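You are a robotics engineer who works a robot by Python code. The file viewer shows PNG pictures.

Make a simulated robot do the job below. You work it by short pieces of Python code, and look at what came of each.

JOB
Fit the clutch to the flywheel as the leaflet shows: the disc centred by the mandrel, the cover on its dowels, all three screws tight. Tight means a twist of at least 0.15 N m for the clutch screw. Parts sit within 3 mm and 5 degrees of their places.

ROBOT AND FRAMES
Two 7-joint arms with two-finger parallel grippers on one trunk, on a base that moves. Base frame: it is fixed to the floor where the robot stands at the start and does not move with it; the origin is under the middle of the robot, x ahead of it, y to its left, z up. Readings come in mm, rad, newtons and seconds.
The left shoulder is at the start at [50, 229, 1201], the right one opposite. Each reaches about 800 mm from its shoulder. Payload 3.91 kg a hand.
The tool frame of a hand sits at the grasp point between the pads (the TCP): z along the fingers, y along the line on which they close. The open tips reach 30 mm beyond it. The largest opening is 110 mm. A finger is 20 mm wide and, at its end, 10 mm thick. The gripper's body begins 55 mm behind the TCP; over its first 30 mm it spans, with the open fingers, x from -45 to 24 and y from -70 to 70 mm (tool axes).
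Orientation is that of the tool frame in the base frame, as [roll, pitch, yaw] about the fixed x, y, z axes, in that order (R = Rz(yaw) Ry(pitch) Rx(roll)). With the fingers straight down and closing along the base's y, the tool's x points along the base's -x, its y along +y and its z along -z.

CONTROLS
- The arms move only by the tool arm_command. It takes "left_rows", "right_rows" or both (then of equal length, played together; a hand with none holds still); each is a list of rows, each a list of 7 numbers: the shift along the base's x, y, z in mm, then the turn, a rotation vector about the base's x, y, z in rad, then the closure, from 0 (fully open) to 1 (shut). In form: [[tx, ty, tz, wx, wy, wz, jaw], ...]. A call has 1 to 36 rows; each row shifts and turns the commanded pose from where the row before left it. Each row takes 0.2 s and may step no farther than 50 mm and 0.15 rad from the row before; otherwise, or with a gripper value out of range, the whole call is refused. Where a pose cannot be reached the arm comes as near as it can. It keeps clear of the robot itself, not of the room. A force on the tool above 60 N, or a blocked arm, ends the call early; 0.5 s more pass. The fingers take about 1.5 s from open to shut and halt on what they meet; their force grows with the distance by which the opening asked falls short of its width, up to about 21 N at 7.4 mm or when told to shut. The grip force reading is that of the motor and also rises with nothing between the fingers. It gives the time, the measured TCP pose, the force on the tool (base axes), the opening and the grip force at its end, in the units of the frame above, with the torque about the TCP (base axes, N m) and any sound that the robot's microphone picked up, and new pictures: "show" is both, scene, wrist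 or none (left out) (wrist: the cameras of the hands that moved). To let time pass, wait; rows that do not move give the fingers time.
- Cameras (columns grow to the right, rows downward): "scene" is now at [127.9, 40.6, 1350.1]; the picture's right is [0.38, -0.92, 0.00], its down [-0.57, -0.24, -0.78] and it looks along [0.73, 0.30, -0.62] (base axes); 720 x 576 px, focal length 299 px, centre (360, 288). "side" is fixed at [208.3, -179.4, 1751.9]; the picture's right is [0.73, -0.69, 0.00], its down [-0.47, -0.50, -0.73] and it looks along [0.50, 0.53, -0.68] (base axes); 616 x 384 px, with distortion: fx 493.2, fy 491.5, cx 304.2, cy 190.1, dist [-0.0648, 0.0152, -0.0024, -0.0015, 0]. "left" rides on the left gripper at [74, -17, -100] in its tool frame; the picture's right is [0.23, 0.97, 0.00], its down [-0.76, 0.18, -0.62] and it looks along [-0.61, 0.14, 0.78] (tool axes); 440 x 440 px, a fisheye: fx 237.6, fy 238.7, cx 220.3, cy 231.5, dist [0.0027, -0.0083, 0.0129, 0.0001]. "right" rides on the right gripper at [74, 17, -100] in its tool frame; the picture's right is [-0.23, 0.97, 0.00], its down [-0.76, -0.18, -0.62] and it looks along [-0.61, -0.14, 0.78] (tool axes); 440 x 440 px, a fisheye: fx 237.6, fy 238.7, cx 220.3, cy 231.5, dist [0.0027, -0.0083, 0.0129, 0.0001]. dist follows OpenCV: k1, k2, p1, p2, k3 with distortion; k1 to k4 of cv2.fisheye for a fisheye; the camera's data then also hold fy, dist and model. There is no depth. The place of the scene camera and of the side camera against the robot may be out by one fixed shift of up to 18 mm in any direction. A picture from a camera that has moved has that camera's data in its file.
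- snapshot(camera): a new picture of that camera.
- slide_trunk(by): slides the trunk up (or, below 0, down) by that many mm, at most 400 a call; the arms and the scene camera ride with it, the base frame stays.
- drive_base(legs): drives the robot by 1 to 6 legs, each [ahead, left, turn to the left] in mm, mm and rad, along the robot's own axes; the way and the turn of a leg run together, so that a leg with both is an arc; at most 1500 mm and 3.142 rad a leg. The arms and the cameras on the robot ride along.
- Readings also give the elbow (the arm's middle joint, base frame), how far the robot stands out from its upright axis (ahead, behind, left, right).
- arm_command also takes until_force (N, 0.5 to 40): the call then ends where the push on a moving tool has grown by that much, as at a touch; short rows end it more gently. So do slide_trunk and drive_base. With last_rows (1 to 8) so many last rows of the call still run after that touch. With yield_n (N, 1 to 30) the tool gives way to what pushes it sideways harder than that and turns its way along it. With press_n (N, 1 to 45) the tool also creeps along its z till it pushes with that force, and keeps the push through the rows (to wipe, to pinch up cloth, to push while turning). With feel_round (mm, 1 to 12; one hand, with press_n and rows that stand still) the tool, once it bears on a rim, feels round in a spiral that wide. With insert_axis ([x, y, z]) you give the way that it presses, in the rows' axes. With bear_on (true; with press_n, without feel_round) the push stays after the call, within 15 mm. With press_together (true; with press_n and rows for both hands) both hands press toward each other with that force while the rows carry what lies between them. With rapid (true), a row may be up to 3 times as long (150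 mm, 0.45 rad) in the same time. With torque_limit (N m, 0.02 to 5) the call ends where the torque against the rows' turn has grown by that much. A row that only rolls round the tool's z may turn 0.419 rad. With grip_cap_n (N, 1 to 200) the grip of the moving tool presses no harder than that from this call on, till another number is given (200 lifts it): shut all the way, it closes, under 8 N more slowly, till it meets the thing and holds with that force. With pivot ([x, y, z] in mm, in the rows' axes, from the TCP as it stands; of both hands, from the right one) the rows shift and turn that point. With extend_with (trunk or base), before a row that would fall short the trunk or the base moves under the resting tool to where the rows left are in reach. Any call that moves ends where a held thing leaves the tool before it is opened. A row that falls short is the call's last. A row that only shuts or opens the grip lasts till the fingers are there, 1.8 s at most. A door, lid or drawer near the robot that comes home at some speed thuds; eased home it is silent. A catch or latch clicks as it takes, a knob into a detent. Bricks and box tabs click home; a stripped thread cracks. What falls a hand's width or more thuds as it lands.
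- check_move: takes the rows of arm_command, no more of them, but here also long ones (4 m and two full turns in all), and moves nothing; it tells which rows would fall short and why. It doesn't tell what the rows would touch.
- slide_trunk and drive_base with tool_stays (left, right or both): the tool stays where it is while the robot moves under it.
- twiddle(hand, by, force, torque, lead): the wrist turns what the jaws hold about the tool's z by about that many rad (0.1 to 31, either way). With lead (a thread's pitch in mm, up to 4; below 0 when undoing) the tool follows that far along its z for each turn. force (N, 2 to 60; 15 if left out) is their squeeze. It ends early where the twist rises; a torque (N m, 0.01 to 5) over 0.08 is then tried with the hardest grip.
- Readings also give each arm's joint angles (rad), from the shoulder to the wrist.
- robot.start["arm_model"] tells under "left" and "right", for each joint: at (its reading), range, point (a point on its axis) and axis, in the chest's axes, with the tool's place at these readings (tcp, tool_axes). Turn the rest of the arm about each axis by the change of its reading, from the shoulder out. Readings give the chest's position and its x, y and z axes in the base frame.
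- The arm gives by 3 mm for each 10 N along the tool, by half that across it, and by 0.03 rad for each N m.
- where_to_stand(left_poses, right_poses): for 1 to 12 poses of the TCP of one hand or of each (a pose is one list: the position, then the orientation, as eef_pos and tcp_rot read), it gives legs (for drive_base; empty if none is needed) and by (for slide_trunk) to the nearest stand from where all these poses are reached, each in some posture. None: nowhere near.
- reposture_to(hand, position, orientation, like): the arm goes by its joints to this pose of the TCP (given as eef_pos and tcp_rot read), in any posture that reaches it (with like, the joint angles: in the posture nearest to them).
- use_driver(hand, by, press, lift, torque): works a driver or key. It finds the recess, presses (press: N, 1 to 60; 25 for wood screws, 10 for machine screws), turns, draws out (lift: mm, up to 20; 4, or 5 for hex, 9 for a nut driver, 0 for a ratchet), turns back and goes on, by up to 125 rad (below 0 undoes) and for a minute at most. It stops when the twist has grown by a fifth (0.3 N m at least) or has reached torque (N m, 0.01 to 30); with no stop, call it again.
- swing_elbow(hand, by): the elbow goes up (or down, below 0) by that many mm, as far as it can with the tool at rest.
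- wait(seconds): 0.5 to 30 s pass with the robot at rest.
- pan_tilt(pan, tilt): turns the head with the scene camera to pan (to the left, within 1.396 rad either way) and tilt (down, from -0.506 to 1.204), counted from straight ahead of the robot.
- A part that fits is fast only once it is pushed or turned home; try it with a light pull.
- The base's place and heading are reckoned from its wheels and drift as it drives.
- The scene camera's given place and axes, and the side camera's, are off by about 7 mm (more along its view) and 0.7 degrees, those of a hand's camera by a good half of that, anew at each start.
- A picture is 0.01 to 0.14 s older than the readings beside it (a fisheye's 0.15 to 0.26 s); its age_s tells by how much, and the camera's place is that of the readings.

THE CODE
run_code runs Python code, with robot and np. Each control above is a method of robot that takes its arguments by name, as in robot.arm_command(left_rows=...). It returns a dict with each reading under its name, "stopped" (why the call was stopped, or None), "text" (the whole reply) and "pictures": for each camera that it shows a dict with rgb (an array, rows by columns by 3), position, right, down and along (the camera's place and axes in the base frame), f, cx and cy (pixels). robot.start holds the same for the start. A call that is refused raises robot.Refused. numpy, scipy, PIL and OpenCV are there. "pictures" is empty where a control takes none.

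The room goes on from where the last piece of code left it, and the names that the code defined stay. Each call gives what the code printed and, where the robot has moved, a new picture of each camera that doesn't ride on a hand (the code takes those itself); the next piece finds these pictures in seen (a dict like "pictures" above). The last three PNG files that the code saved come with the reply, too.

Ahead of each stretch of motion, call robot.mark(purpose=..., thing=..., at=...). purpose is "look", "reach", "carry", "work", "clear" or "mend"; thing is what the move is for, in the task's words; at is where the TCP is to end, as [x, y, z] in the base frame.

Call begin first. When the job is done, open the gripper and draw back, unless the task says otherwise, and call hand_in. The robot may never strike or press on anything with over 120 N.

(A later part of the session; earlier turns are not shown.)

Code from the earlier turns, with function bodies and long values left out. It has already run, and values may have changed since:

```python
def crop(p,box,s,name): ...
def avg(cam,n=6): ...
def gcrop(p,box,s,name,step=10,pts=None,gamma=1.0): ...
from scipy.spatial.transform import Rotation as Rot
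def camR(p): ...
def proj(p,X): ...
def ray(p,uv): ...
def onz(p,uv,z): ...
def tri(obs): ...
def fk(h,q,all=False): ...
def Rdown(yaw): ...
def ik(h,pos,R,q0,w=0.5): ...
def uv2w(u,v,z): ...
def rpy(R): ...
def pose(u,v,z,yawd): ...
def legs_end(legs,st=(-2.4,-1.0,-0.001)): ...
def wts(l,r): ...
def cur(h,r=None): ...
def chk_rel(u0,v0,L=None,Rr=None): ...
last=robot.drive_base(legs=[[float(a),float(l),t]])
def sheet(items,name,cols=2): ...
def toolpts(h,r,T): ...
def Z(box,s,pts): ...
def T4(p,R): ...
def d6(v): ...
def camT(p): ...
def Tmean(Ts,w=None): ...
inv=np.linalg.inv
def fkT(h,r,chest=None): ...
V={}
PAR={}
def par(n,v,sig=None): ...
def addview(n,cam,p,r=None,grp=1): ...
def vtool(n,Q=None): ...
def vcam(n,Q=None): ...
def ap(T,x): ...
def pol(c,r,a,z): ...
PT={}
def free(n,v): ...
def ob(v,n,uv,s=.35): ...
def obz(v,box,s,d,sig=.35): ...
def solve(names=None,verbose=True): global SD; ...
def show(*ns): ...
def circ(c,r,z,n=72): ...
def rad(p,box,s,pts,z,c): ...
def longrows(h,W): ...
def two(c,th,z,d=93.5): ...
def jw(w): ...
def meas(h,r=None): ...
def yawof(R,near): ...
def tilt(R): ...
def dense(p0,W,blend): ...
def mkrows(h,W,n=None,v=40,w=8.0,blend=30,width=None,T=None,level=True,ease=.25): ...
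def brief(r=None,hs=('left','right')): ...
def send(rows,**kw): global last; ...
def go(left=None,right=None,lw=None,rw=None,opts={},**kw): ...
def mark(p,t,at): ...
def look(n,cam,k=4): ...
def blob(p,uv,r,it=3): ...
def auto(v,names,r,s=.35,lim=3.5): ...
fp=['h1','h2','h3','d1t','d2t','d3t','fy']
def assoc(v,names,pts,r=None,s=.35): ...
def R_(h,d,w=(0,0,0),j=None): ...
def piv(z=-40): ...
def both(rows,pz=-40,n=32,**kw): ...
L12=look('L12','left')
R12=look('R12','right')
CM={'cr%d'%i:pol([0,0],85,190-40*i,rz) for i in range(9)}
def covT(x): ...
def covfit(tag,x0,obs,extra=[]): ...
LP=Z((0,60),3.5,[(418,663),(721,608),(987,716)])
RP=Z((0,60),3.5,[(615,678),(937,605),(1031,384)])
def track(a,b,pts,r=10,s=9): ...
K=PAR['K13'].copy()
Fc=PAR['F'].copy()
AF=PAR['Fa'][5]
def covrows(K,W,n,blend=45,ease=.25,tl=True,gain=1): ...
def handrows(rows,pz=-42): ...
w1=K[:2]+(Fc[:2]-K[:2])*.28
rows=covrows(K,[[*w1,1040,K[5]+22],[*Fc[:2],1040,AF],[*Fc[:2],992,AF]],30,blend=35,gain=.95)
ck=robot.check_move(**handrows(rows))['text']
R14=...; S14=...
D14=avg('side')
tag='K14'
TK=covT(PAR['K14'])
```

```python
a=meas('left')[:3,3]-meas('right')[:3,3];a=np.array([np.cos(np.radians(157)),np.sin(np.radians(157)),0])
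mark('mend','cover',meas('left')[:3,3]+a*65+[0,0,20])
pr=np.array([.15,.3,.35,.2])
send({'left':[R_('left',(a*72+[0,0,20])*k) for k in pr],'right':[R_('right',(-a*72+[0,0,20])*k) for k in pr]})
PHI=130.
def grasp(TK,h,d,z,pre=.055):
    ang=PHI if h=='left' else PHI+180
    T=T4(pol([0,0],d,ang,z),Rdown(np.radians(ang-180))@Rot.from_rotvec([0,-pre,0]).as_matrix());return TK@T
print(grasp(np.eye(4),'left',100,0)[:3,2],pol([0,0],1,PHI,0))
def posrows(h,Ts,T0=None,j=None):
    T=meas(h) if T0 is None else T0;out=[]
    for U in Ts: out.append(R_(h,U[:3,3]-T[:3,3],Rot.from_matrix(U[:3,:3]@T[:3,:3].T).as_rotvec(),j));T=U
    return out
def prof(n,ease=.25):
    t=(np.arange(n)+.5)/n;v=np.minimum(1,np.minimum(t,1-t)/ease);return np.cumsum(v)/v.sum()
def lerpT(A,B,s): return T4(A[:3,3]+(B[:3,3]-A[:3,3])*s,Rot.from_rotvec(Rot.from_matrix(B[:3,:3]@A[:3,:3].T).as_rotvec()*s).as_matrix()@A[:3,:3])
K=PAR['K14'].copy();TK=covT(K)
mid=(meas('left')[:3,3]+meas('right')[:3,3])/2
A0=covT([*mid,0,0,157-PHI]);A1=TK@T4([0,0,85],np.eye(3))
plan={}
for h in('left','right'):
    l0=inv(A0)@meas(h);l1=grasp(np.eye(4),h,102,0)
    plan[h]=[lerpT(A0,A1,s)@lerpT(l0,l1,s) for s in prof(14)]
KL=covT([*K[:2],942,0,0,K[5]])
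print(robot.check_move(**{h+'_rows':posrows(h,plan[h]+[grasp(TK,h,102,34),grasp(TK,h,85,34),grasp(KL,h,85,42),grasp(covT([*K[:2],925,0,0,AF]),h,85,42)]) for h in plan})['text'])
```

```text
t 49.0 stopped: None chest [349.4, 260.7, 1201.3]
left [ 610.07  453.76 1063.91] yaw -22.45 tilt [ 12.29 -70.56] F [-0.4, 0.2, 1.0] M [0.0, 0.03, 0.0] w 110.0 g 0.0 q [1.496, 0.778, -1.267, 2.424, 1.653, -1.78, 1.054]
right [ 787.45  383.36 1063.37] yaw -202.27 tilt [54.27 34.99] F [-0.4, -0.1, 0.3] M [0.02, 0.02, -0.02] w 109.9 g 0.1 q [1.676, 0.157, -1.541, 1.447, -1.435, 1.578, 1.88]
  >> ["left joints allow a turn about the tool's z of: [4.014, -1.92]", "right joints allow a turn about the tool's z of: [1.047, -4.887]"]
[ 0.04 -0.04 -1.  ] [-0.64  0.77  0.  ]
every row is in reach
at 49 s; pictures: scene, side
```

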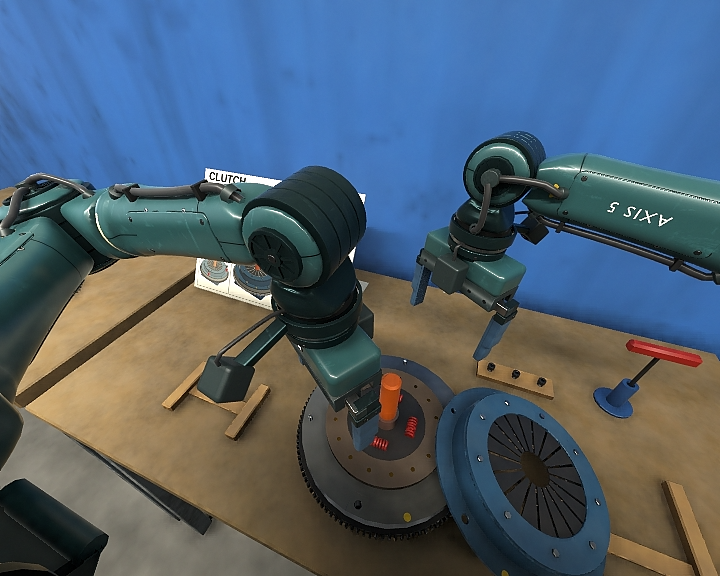

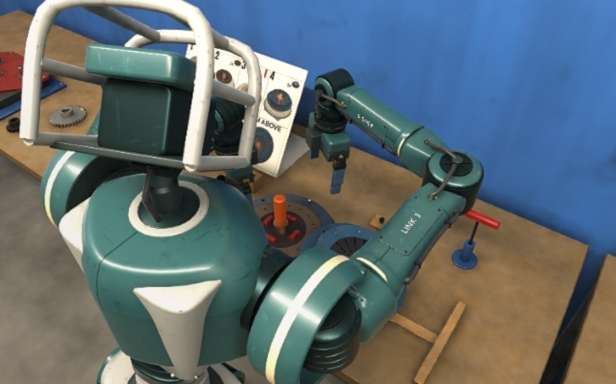

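```python
def handpts(h,w=110):
    g=lambda xs,ys,zs:np.array([[x,y,z] for x in xs for y in ys for z in zs],float)
    f=g([-10,0,10],[-w/2-12,-w/2,w/2,w/2+12],np.linspace(-55,30,9))
    b=np.vstack([g([-25,0,25],np.linspace(-85,85,12),[-55,-80,-110]),g([-50],[-30,0,30],[-70,-110])])
    cy=-17 if h=='left' else 17
    return np.vstack([f,b,g([58,80,102],[cy-18,cy,cy+18],[-85,-120])])
def clr_mandrel(h,Ts,w=110):
    m=1e9
    for T in Ts:
        X=ap(T,handpts(h,w));m=min(m,np.hypot(np.maximum(0,np.linalg.norm(X[:,:2]-Fc[:2],axis=1)-13),np.maximum(0,X[:,2]-1010)).min())
    return m
A1=TK@T4([0,0,72],np.eye(3))
for h in('left','right'):
    l0=inv(A0)@meas(h);l1=grasp(np.eye(4),h,103,0);plan[h]=[]
    for s in prof(15):
        A=lerpT(A0,A1,min(1,s*1.15));A[2,3]=A0[2,3]+(A1[2,3]-A0[2,3])*s**3
        plan[h].append(A@lerpT(l0,l1,s))
    print(h,clr_mandrel(h,plan[h]),clr_mandrel(h,[grasp(TK,h,103,34)]))
rr={h:posrows(h,plan[h]) for h in plan}
ck=robot.check_move(**{h+'_rows':rr[h] for h in rr})['text'];print(ck)
if ck.startswith('every') and clr_mandrel('left',plan['left'])>15:
    mark('mend','cover',grasp(TK,'left',96,34)[:3,3])
    send(rr)
    L15=look('L15','left');R15=look('R15','right')
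    for n,f in(('L15','a.png'),('R15','b.png')): gcrop(V[n]['p'],(0,40,440,310),3.5,f,step=20,pts=proj(vcam(n),np.vstack([ap(TK,circ([0,0],125,0))]+[PT['K14'+k](PAR) for k in CM])))
```

```text
left 33.416444868757374 56.82005387659129
right 98.679970338829 266.5824550537868
every row is in reach
t 52.4 stopped: None chest [349.7, 261.0, 1197.1]
left [708.43 301.06 988.81] yaw -78.72 tilt [264.66  71.91] F [-0.1, -0.5, -0.4] M [0.06, 0.02, 0.02] w 110.0 g 0.0 q [1.623, 0.024, -1.703, 1.655, 1.646, -1.709, 0.059]
right [746.29 110.51 922.67] yaw -258.64 tilt [371.23  89.31] F [0.9, 0.4, 0.9] M [-0.02, 0.02, 0.01] w 109.9 g 0.2 q [1.293, 1.225, -1.6, 2.11, -1.529, 1.091, 2.381]
  >> ["left joints allow a turn about the tool's z of: [2.967, -2.967]", "right joints allow a turn about the tool's z of: [0.524, -5.236]"]
at 52 s; pictures: scene, side, a.png, b.png
```

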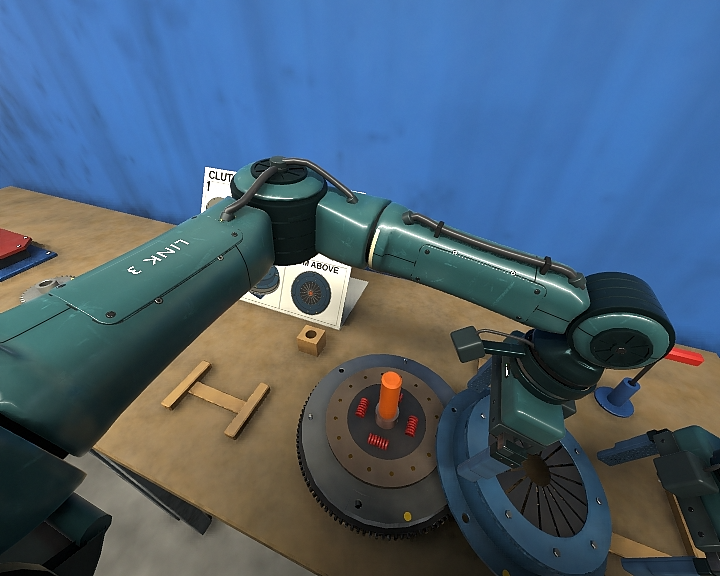

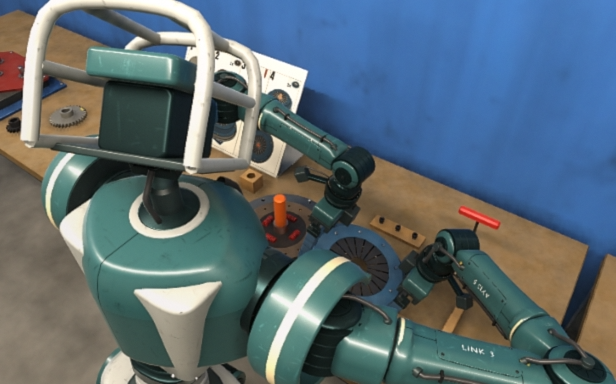

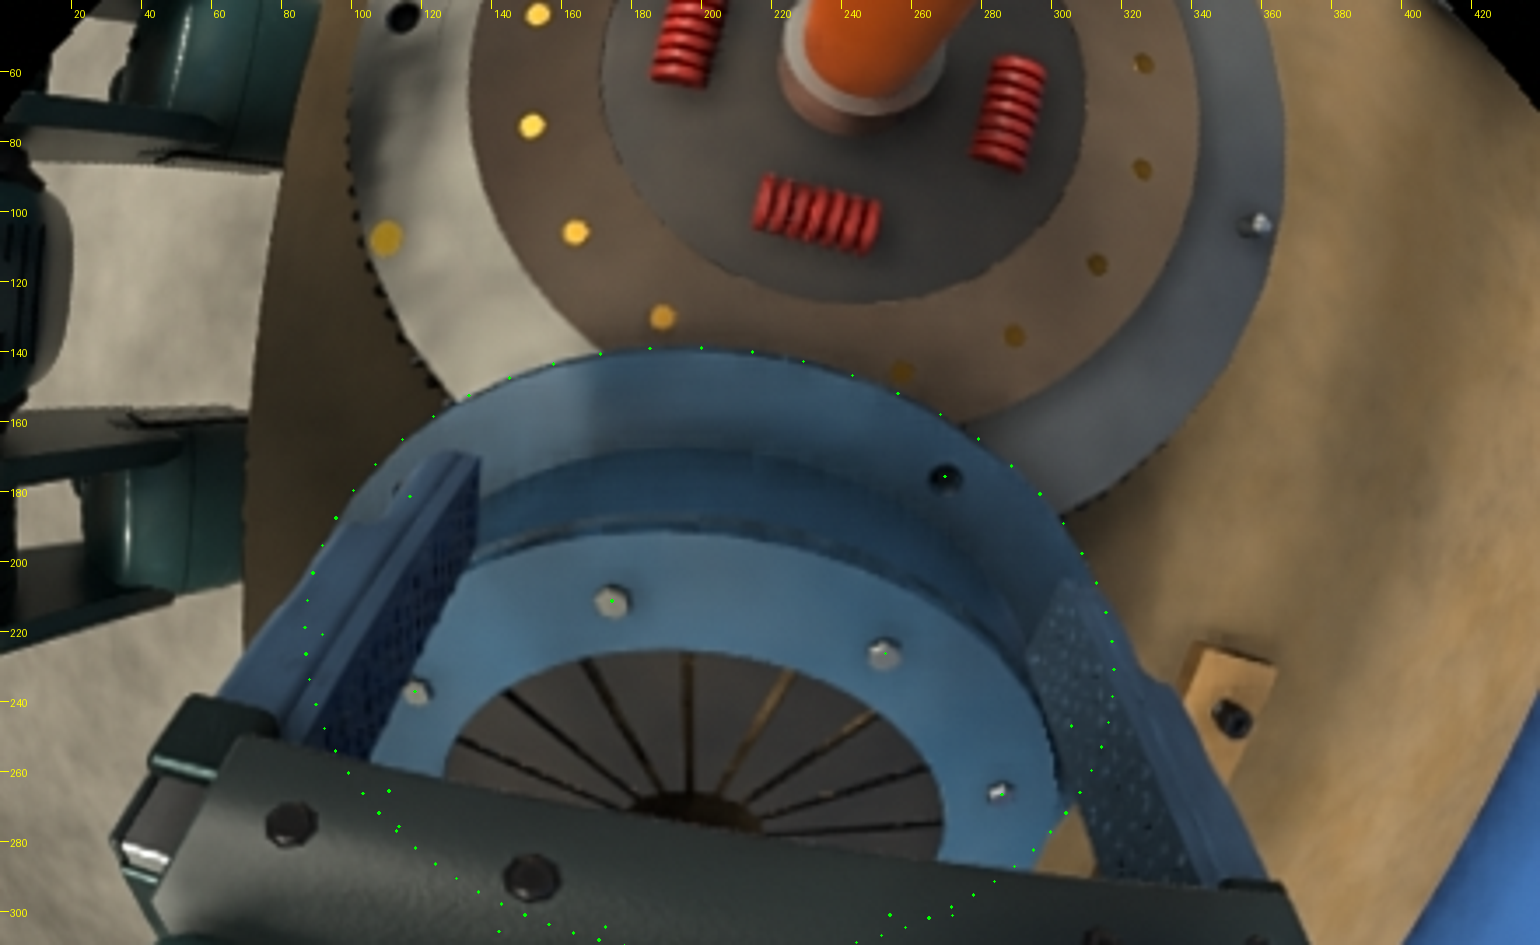

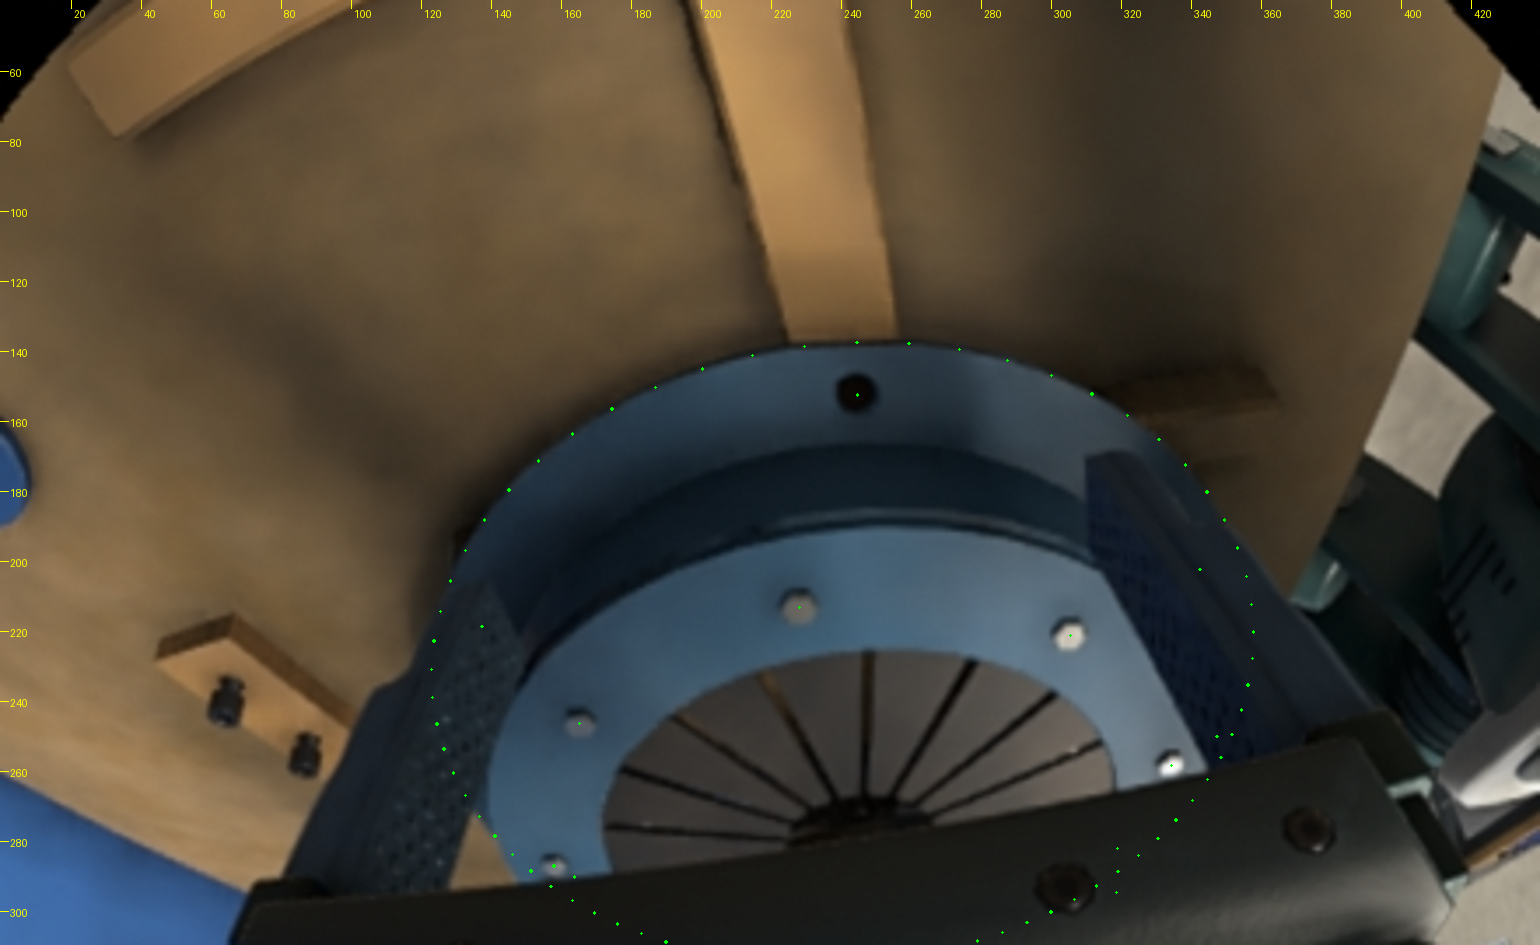

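```python
k14=['K14'+k for k in CM]
assoc('L15',k14+['fy','h1'],Z((0,40),3.5,[(612,604),(884,655),(946,479),(1000,793),(386,239),(403,17)]),s=.45)
assoc('R15',k14,Z((0,40),3.5,[(857,392),(799,608),(1070,636),(580,724),(1171,766)]),s=.45)
obz('R15',(0,40),3.5,dict(s3=(224,716),s2=(304,768),k3=(233,638),k4=(155,660)),.7)
obz('L15',(0,40),3.5,dict(s1=(1238,725),k1=(1277,668),k2=(1203,648)),.7)
solve(['K14','v_S14','v_R14','v_L14','v_L15','v_R15'],False);show('K14','v_L15','v_R15')
K=PAR['K14'].copy();TK=covT(K)
rr={}
for h,n in(('left','L15'),('right','R15')):
    T0=Tmean([vtool(n),meas(h)]);G=grasp(TK,h,101,35);G2=grasp(TK,h,96,34.5)
    rr[h]=posrows(h,[lerpT(T0,G,s) for s in prof(6)]+[lerpT(G,G2,s) for s in(.5,1)],T0)
send(rr)
both([[0,0,0]]*5,n=45)
L16=look('L16','left');R16=look('R16','right')
for n,f in(('L16','a.png'),('R16','b.png')): gcrop(V[n]['p'],(0,40,440,310),3.5,f,step=20,pts=proj(vcam(n),np.vstack([ap(TK,circ([0,0],125,0))]+[PT['K14'+k](PAR) for k in CM])))
```

```text
K14 [722.37 227.27 889.4  318.32  80.89 -28.49] +- [0.23 0.26 0.3  2.82 2.47 0.08]
v_L15 [ 0.74 -0.04 -0.42 -0.13  0.03  0.27] +- [0.25 0.23 0.35 1.08 1.17 1.  ]
v_R15 [-0.09 -0.   -0.12  0.48 -0.07 -0.27] +- [0.32 0.29 0.38 1.12 1.18 1.08]
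t 54.2 stopped: None chest [349.8, 261.0, 1196.7]
left [707.75 306.   952.24] yaw -78.52 tilt [267.82  71.75] F [0.0, 1.7, 0.7] M [0.1, -0.02, 0.06] w 110.0 g 0.0 q [1.578, 0.028, -1.772, 1.655, 1.595, -1.646, 0.063]
right [742.72 127.07 890.67] yaw -258.71 tilt [369.69  90.18] F [0.7, -1.4, -0.9] M [-0.06, 0.04, -0.08] w 109.9 g 0.0 q [1.23, 1.157, -1.632, 2.08, -1.614, 1.025, 2.428]
  >> ["left joints allow a turn about the tool's z of: [2.967, -2.967]", "right joints allow a turn about the tool's z of: [0.524, -5.411]"]
t 55.4 stopped: None chest [347.7, 260.6, 1198.0]
left [709.09 302.47 952.76] yaw -78.70 tilt [312.09  84.71] F [-11.1, 41.6, 19.0] M [0.68, 0.34, -0.13] w 110.1 g 0.1 q [1.573, -0.014, -1.778, 1.602, 1.604, -1.686, 0.051]
right [743.   127.75 892.4 ] yaw -259.15 tilt [317.88  81.9 ] F [8.0, -41.9, -8.8] M [-0.8, -0.24, 0.19] w 110.0 g 0.3 q [1.244, 1.129, -1.632, 2.084, -1.653, 1.077, 2.487]
  >> ["left joints allow a turn about the tool's z of: [2.967, -2.967]", "right joints allow a turn about the tool's z of: [0.524, -5.411]"]
mid [726.05 215.11 922.58] dist 187.9 ang 100.98 Fsum [-3.1 -0.3 10.2] elbows [661.4, 531.1, 1194.5] [633.6, -195.7, 1149.2]
at 55 s; pictures: scene, side, a.png, b.png
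```

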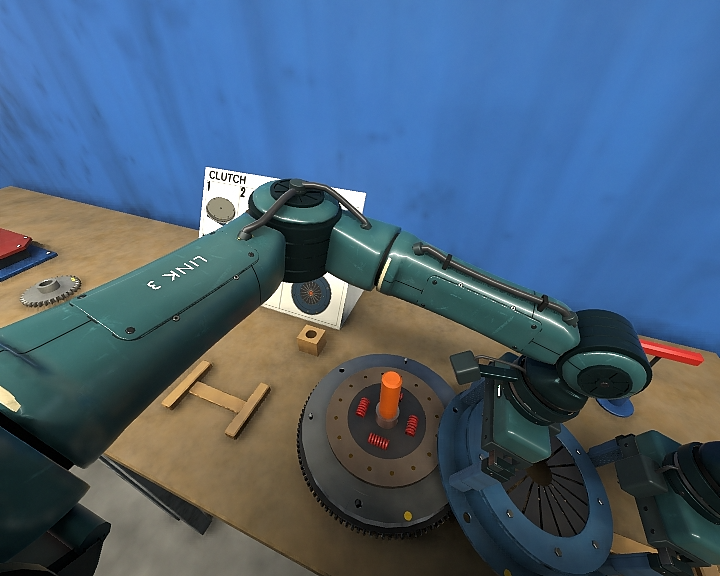

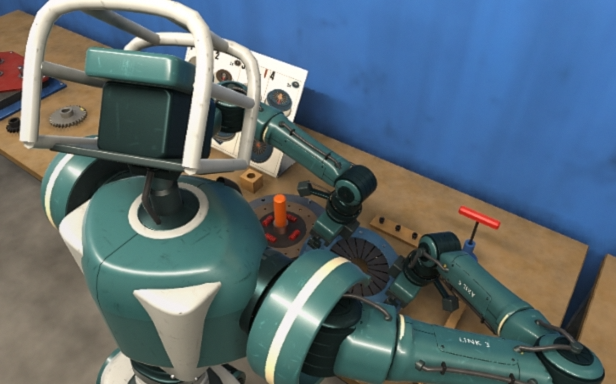

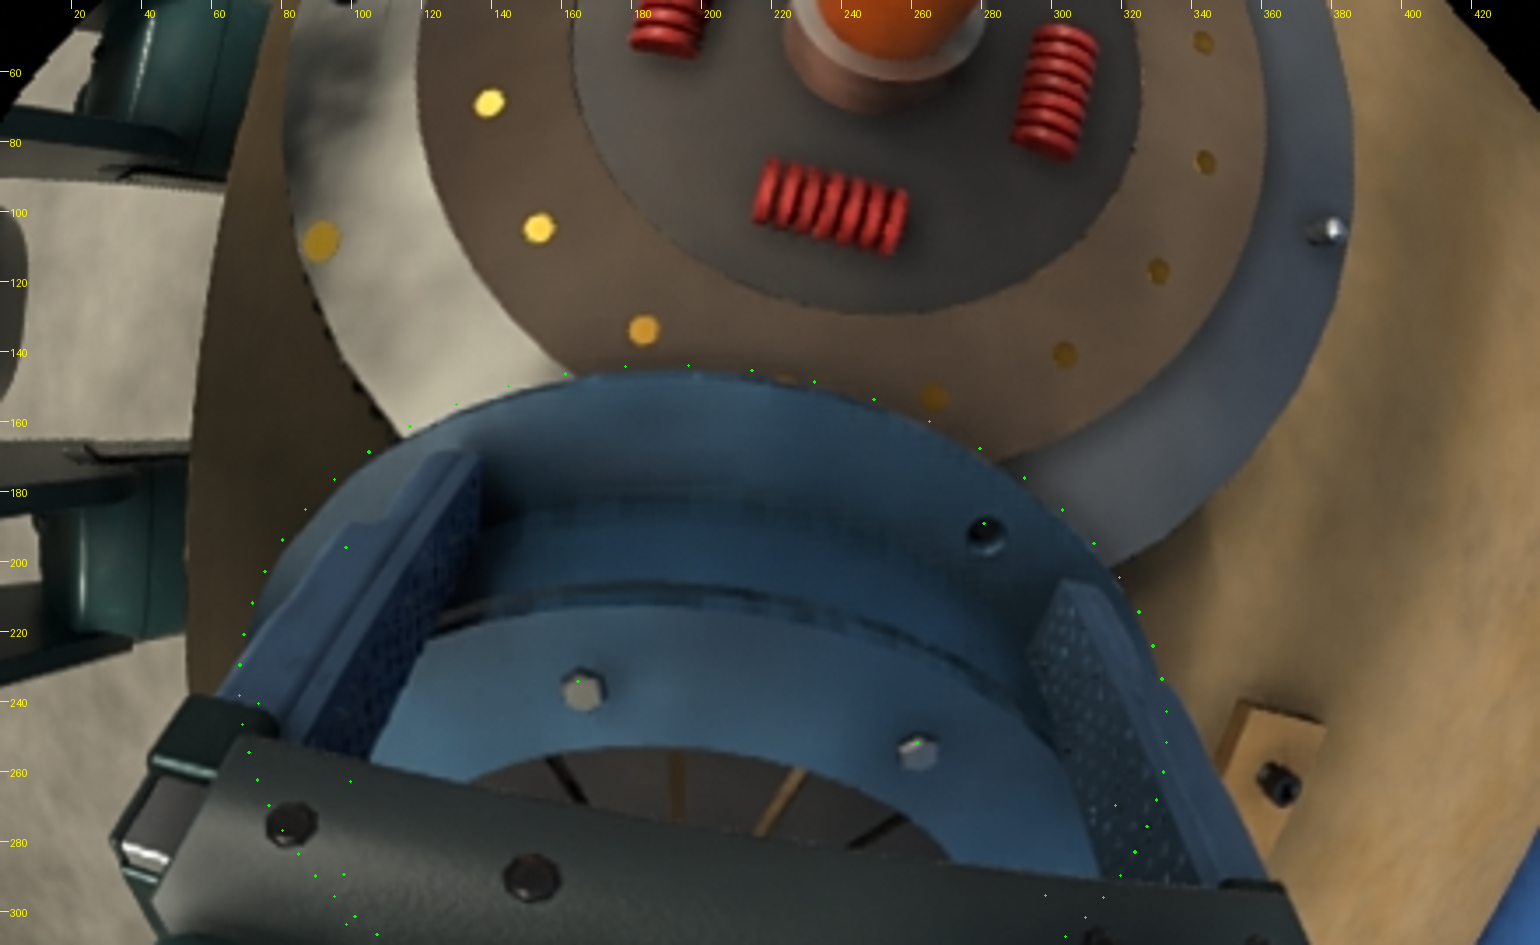

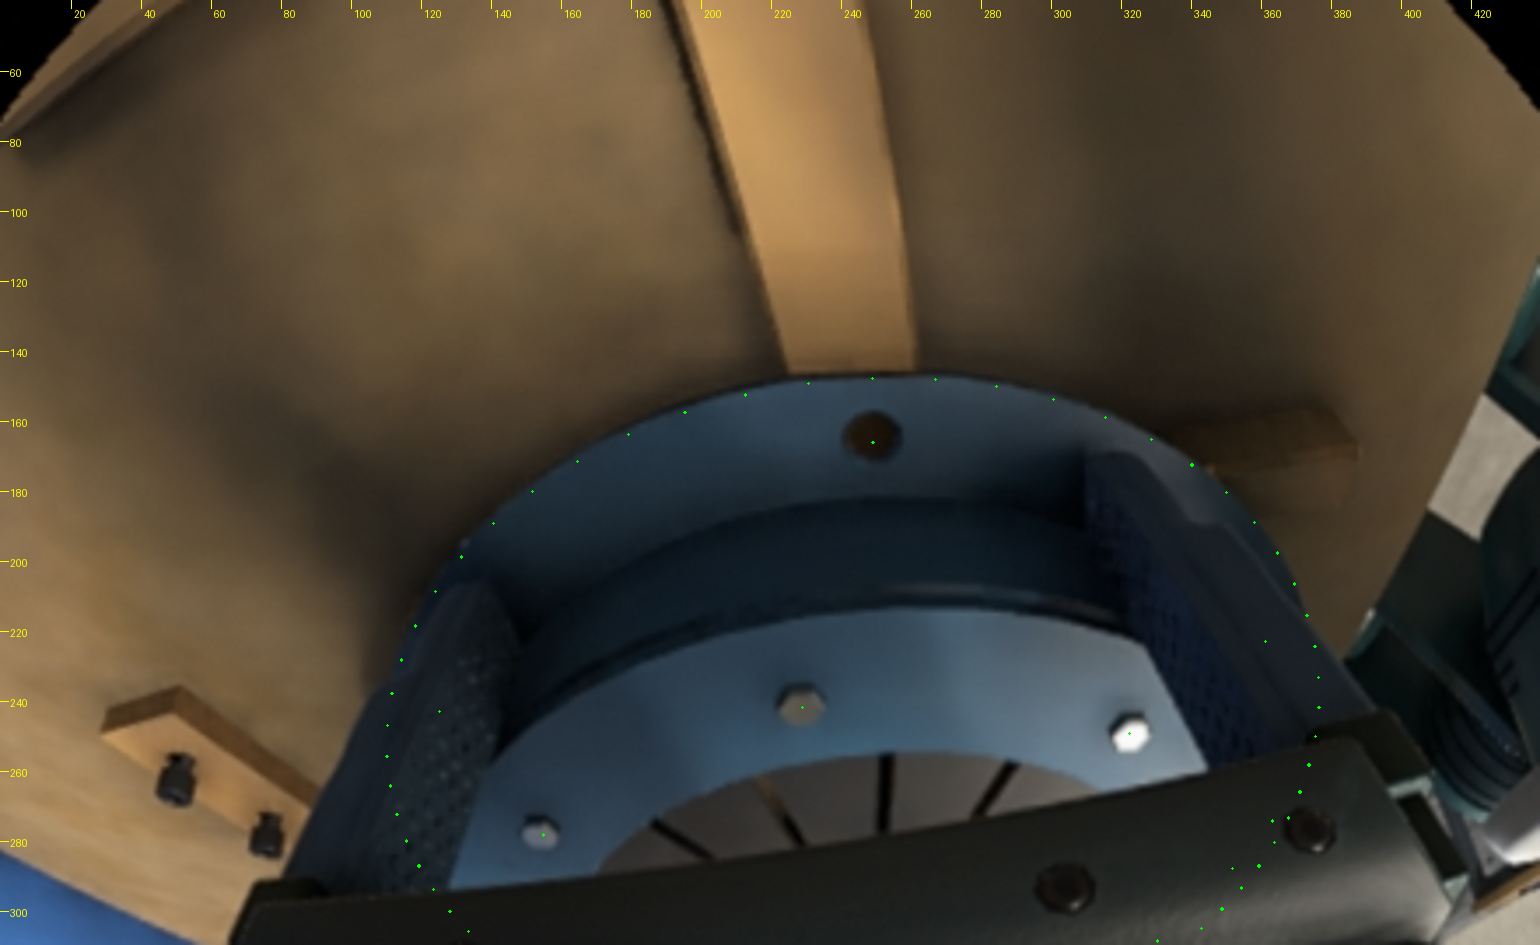

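```python
LP=Z((0,40),3.5,[(583,693),(918,754),(986,537)]);RP=Z((0,40),3.5,[(872,435),(802,708),(1130,735),(540,834)])
def slip(tag,x0,scene=False):
    l=look('L'+tag,'left',3);r=look('R'+tag,'right',3)
    lp=track(L16,l,LP,s=14);rp=track(R16,r,RP,s=14)
    e=np.vstack([np.array(lp)-LP,np.array(rp)-RP]);print('px shift',e.round(1).tolist())
    for n,f,q in(('L'+tag,'a.png',lp),('R'+tag,'b.png',rp)): gcrop(V[n]['p'],(0,40,440,310),3.5,f,step=20,pts=np.vstack([q,proj(vcam(n),[PT[k](PAR) for k in fp])]))
    covfit('K'+tag,x0,{'L'+tag:lp,'R'+tag:rp})
    return np.median(np.abs(e[[0,1,4,5,6],1]))
def guessK():
    return covvec(Tmean([meas(h)@REL[h] for h in REL]))
def covvec(T):
    R=T[:3,:3];n=R[:,2];ax=np.cross([0,0,1],n);s=np.linalg.norm(ax);tv=ax/max(s,1e-9)*np.arcsin(s)
    Rz=Rot.from_rotvec(-tv).as_matrix()@R;return np.r_[T[:3,3],tv[:2]*1000,np.degrees(np.arctan2(Rz[1,0],Rz[0,0]))]
obz('L16',(0,40),3.5,dict(fy=(322,242)),.45)
covfit('K16',K,{'L16':LP,'R16':RP})
REL={h:inv(vtool(n))@covT(PAR['K16']) for h,n in(('left','L16'),('right','R16'))}
def covmove(K0,K1,n,ease=.25,**kw):
    A,B=covT(K0),covT(K1);Ts=[lerpT(A,B,s) for s in prof(n,ease)]
    rows=posrows('left',Ts,A)
    r=send({h:rows for h in('left','right')},press_together=True,press_n=45,pivot=[float(x) for x in np.array(K0[:3])-meas('right')[:3,3]],**kw)
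    print('dist %.1f'%np.linalg.norm(meas('left')[:3,3]-meas('right')[:3,3]),'Fsum',np.add(r['left_force'],r['right_force']),'guess',guessK())
K0=PAR['K16'].copy()
covmove(K0,[K0[0],K0[1],K0[2]+27,K0[3]*.68,K0[4]*.68,K0[5]],12)
slip('17',guessK())
```

```text
K16 [723.34 225.22 889.57 308.96  78.15 -28.81] +- [0.38 0.44 0.51 5.37 3.88 0.16]
L16 [('fy', [-0.0, -0.0]), ('K16cr1', [0.0, -0.1]), ('K16cr2', [0.2, 0.1]), ('K16ch4', [-0.3, -0.1])]
R16 [('K16ch2', [0.3, 0.8]), ('K16cr6', [-0.3, -0.3]), ('K16cr7', [0.4, -0.4]), ('K16cr5', [-0.5, 0.1])]
L16 tips in cover frame [[-96.51  28.8    5.7 ]
 [-12.55  99.87   4.97]]
R16 tips in cover frame [[ 95.91 -28.77   4.36]
 [ 11.48 -99.28   4.6 ]]
t 58.3 stopped: None chest [349.8, 260.8, 1197.3]
left [707.84 308.18 964.9 ] yaw -78.96 tilt [219.52  61.23] F [-8.6, 41.5, -1.8] M [0.66, 0.31, -0.29] w 110.1 g 0.3 q [1.583, 0.072, -1.731, 1.7, 1.592, -1.637, 0.056]
right [742.48 128.31 922.39] yaw -259.37 tilt [215.37  60.35] F [9.4, -42.5, -23.1] M [-0.96, -0.34, 0.1] w 110.0 g 0.7 q [1.326, 1.103, -1.607, 2.147, -1.676, 1.234, 2.609]
  >> ["left joints allow a turn about the tool's z of: [2.967, -2.967]", "right joints allow a turn about the tool's z of: [0.349, -5.585]"]
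dist 188.0 Fsum [  0.8  -1.  -24.9] guess [723.39 225.5  909.15 211.26  55.33 -29.12]
px shift [[0.3, -0.3], [0.2, 0.0], [0.2, -0.2], [0.5, 0.3], [-0.3, -0.3], [0.4, -0.4], [-0.3, -0.4]]
K17 [723.51 225.31 909.56 215.14  56.88 -29.29] +- [0.45 0.52 0.51 5.28 3.78 0.16]
L17 [('K17cr1', [0.0, 0.1]), ('K17cr2', [0.3, -0.1]), ('K17ch4', [-0.4, -0.0])]
R17 [('K17ch2', [0.1, 0.4]), ('K17cr6', [0.2, -0.4]), ('K17cr7', [0.0, -0.1]), ('K17cr5', [-0.3, 0.3])]
L17 tips in cover frame [[-96.45  28.52   5.6 ]
 [-12.69  99.82   5.18]]
R17 tips in cover frame [[ 95.9  -28.66   4.49]
 [ 11.68 -99.42   4.83]]
at 58 s; pictures: scene, side, a.png, b.png
```

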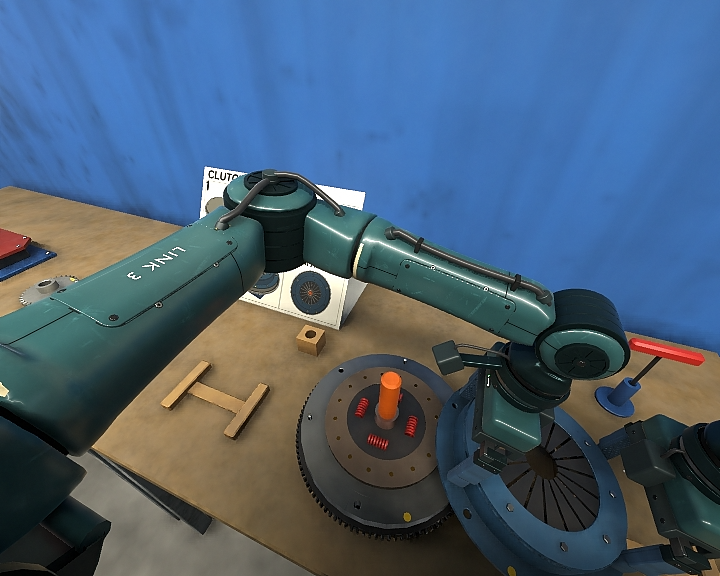

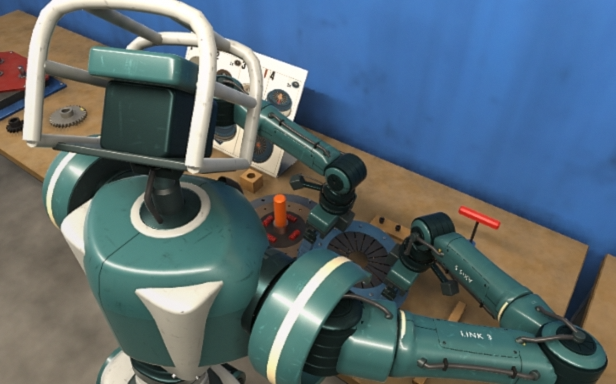

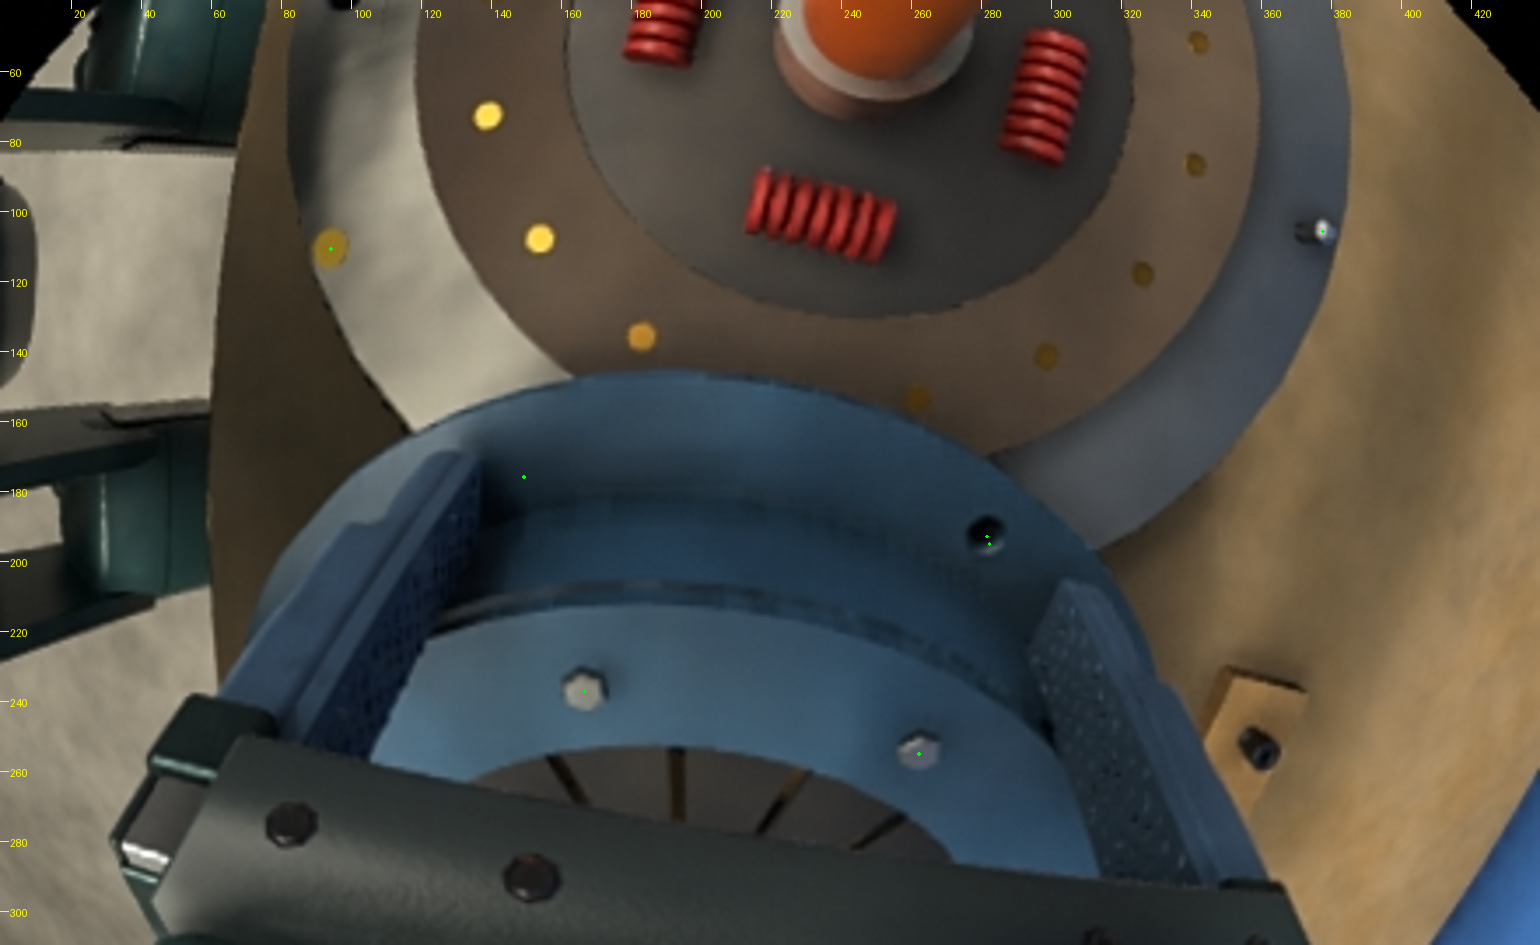

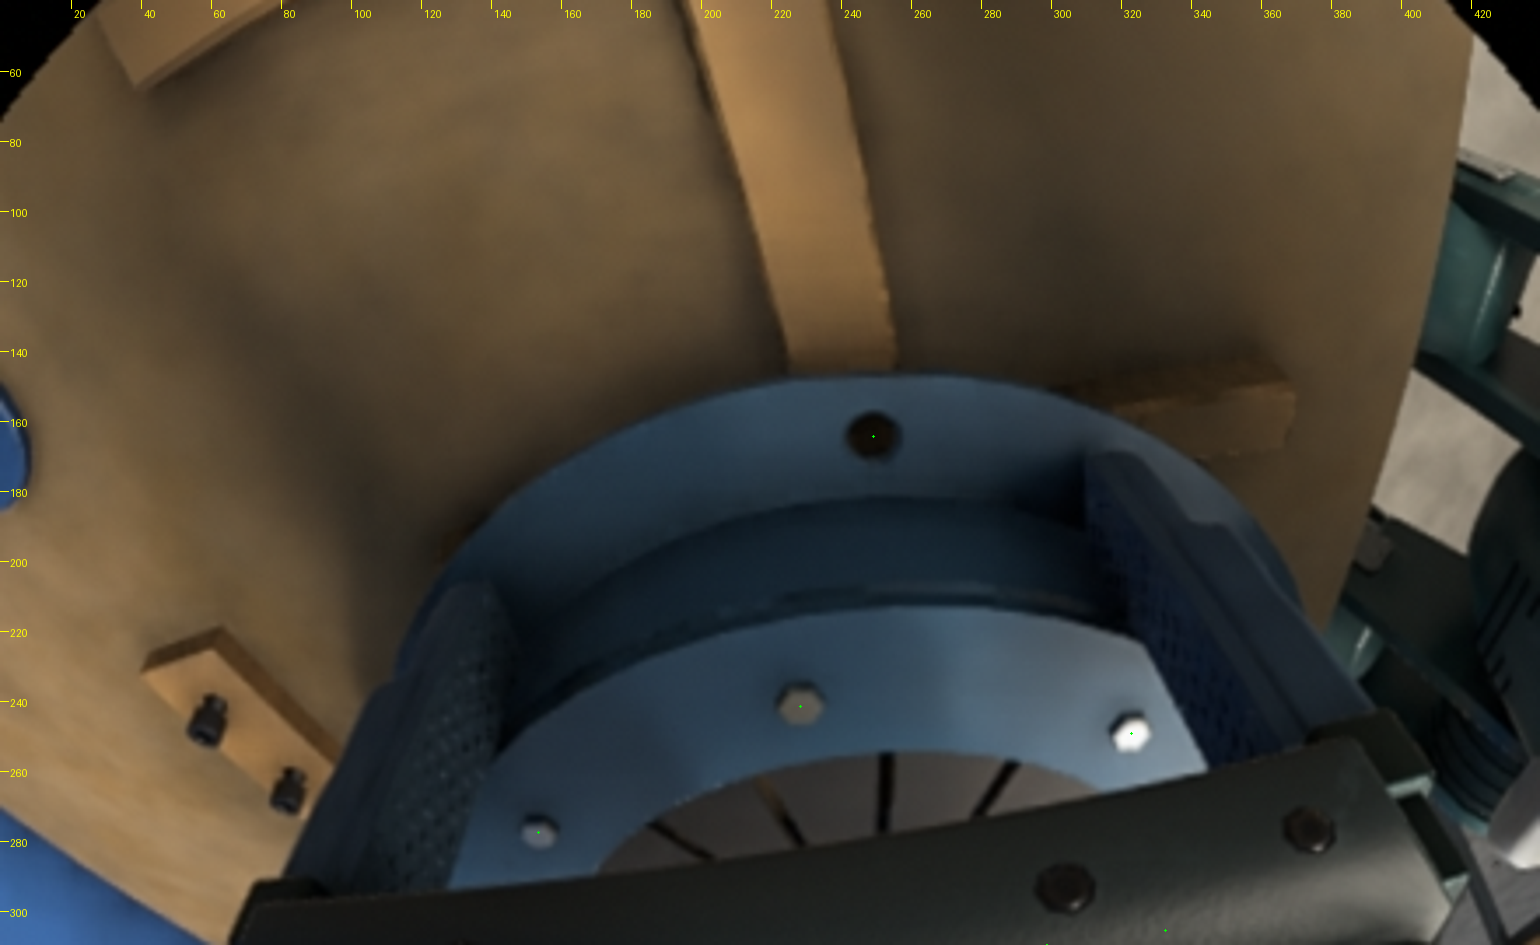

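```python
K0=PAR['K17'].copy()
covmove(K0,[K0[0],K0[1],942,0,0,K0[5]+15],22,ease=.2)
slip('18',guessK());print(last['trunk travel left (down, up)'])
```

```text
t 62.9 stopped: None chest [349.7, 260.9, 1197.3]
left [685.52 310.87 980.08] yaw -63.51 tilt [6.51 6.11] F [-19.1, 41.2, -9.7] M [0.56, 0.34, -0.07] w 110.1 g 0.4 q [1.562, 0.237, -1.648, 1.927, 1.539, -1.506, 0.389]
right [769.01 142.42 979.2 ] yaw -243.94 tilt [-0.27  7.01] F [19.1, -41.5, -14.6] M [-0.96, -0.5, 0.31] w 110.0 g 0.0 q [1.496, 0.923, -1.576, 2.084, -1.637, 1.538, 2.473]
  >> ["left joints allow a turn about the tool's z of: [3.316, -2.618]", "right joints allow a turn about the tool's z of: [0.524, -5.411]"]
dist 188.0 Fsum [  0.   -0.3 -24.3] guess [727.5  226.52 944.28  -1.29  -0.52 -13.78]
px shift [[0.7, -0.6], [1.1, -0.5], [-0.1, 0.3], [0.5, -0.4], [0.4, -0.3], [-0.2, -0.4], [-0.7, 0.4]]
K18 [727.87 225.95 945.21  -7.93  -6.57 -13.98] +- [0.48 0.53 0.54 5.19 4.23 0.16]
L18 [('K18cr1', [0.3, -0.1]), ('K18cr2', [-0.3, 0.3]), ('K18ch4', [0.0, -0.2])]
R18 [('K18ch2', [0.0, 0.8]), ('K18cr6', [-0.4, -0.1]), ('K18cr7', [0.9, -0.3]), ('K18cr5', [-0.2, -0.1])]
L18 tips in cover frame [[-96.88  28.56   6.08]
 [-13.22  99.98   5.53]]
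R18 tips in cover frame [[ 95.49 -28.19   3.61]
 [ 11.3  -98.97   4.51]]
[-418.0, 85.0]
at 63 s; pictures: scene, side, a.png, b.png
```

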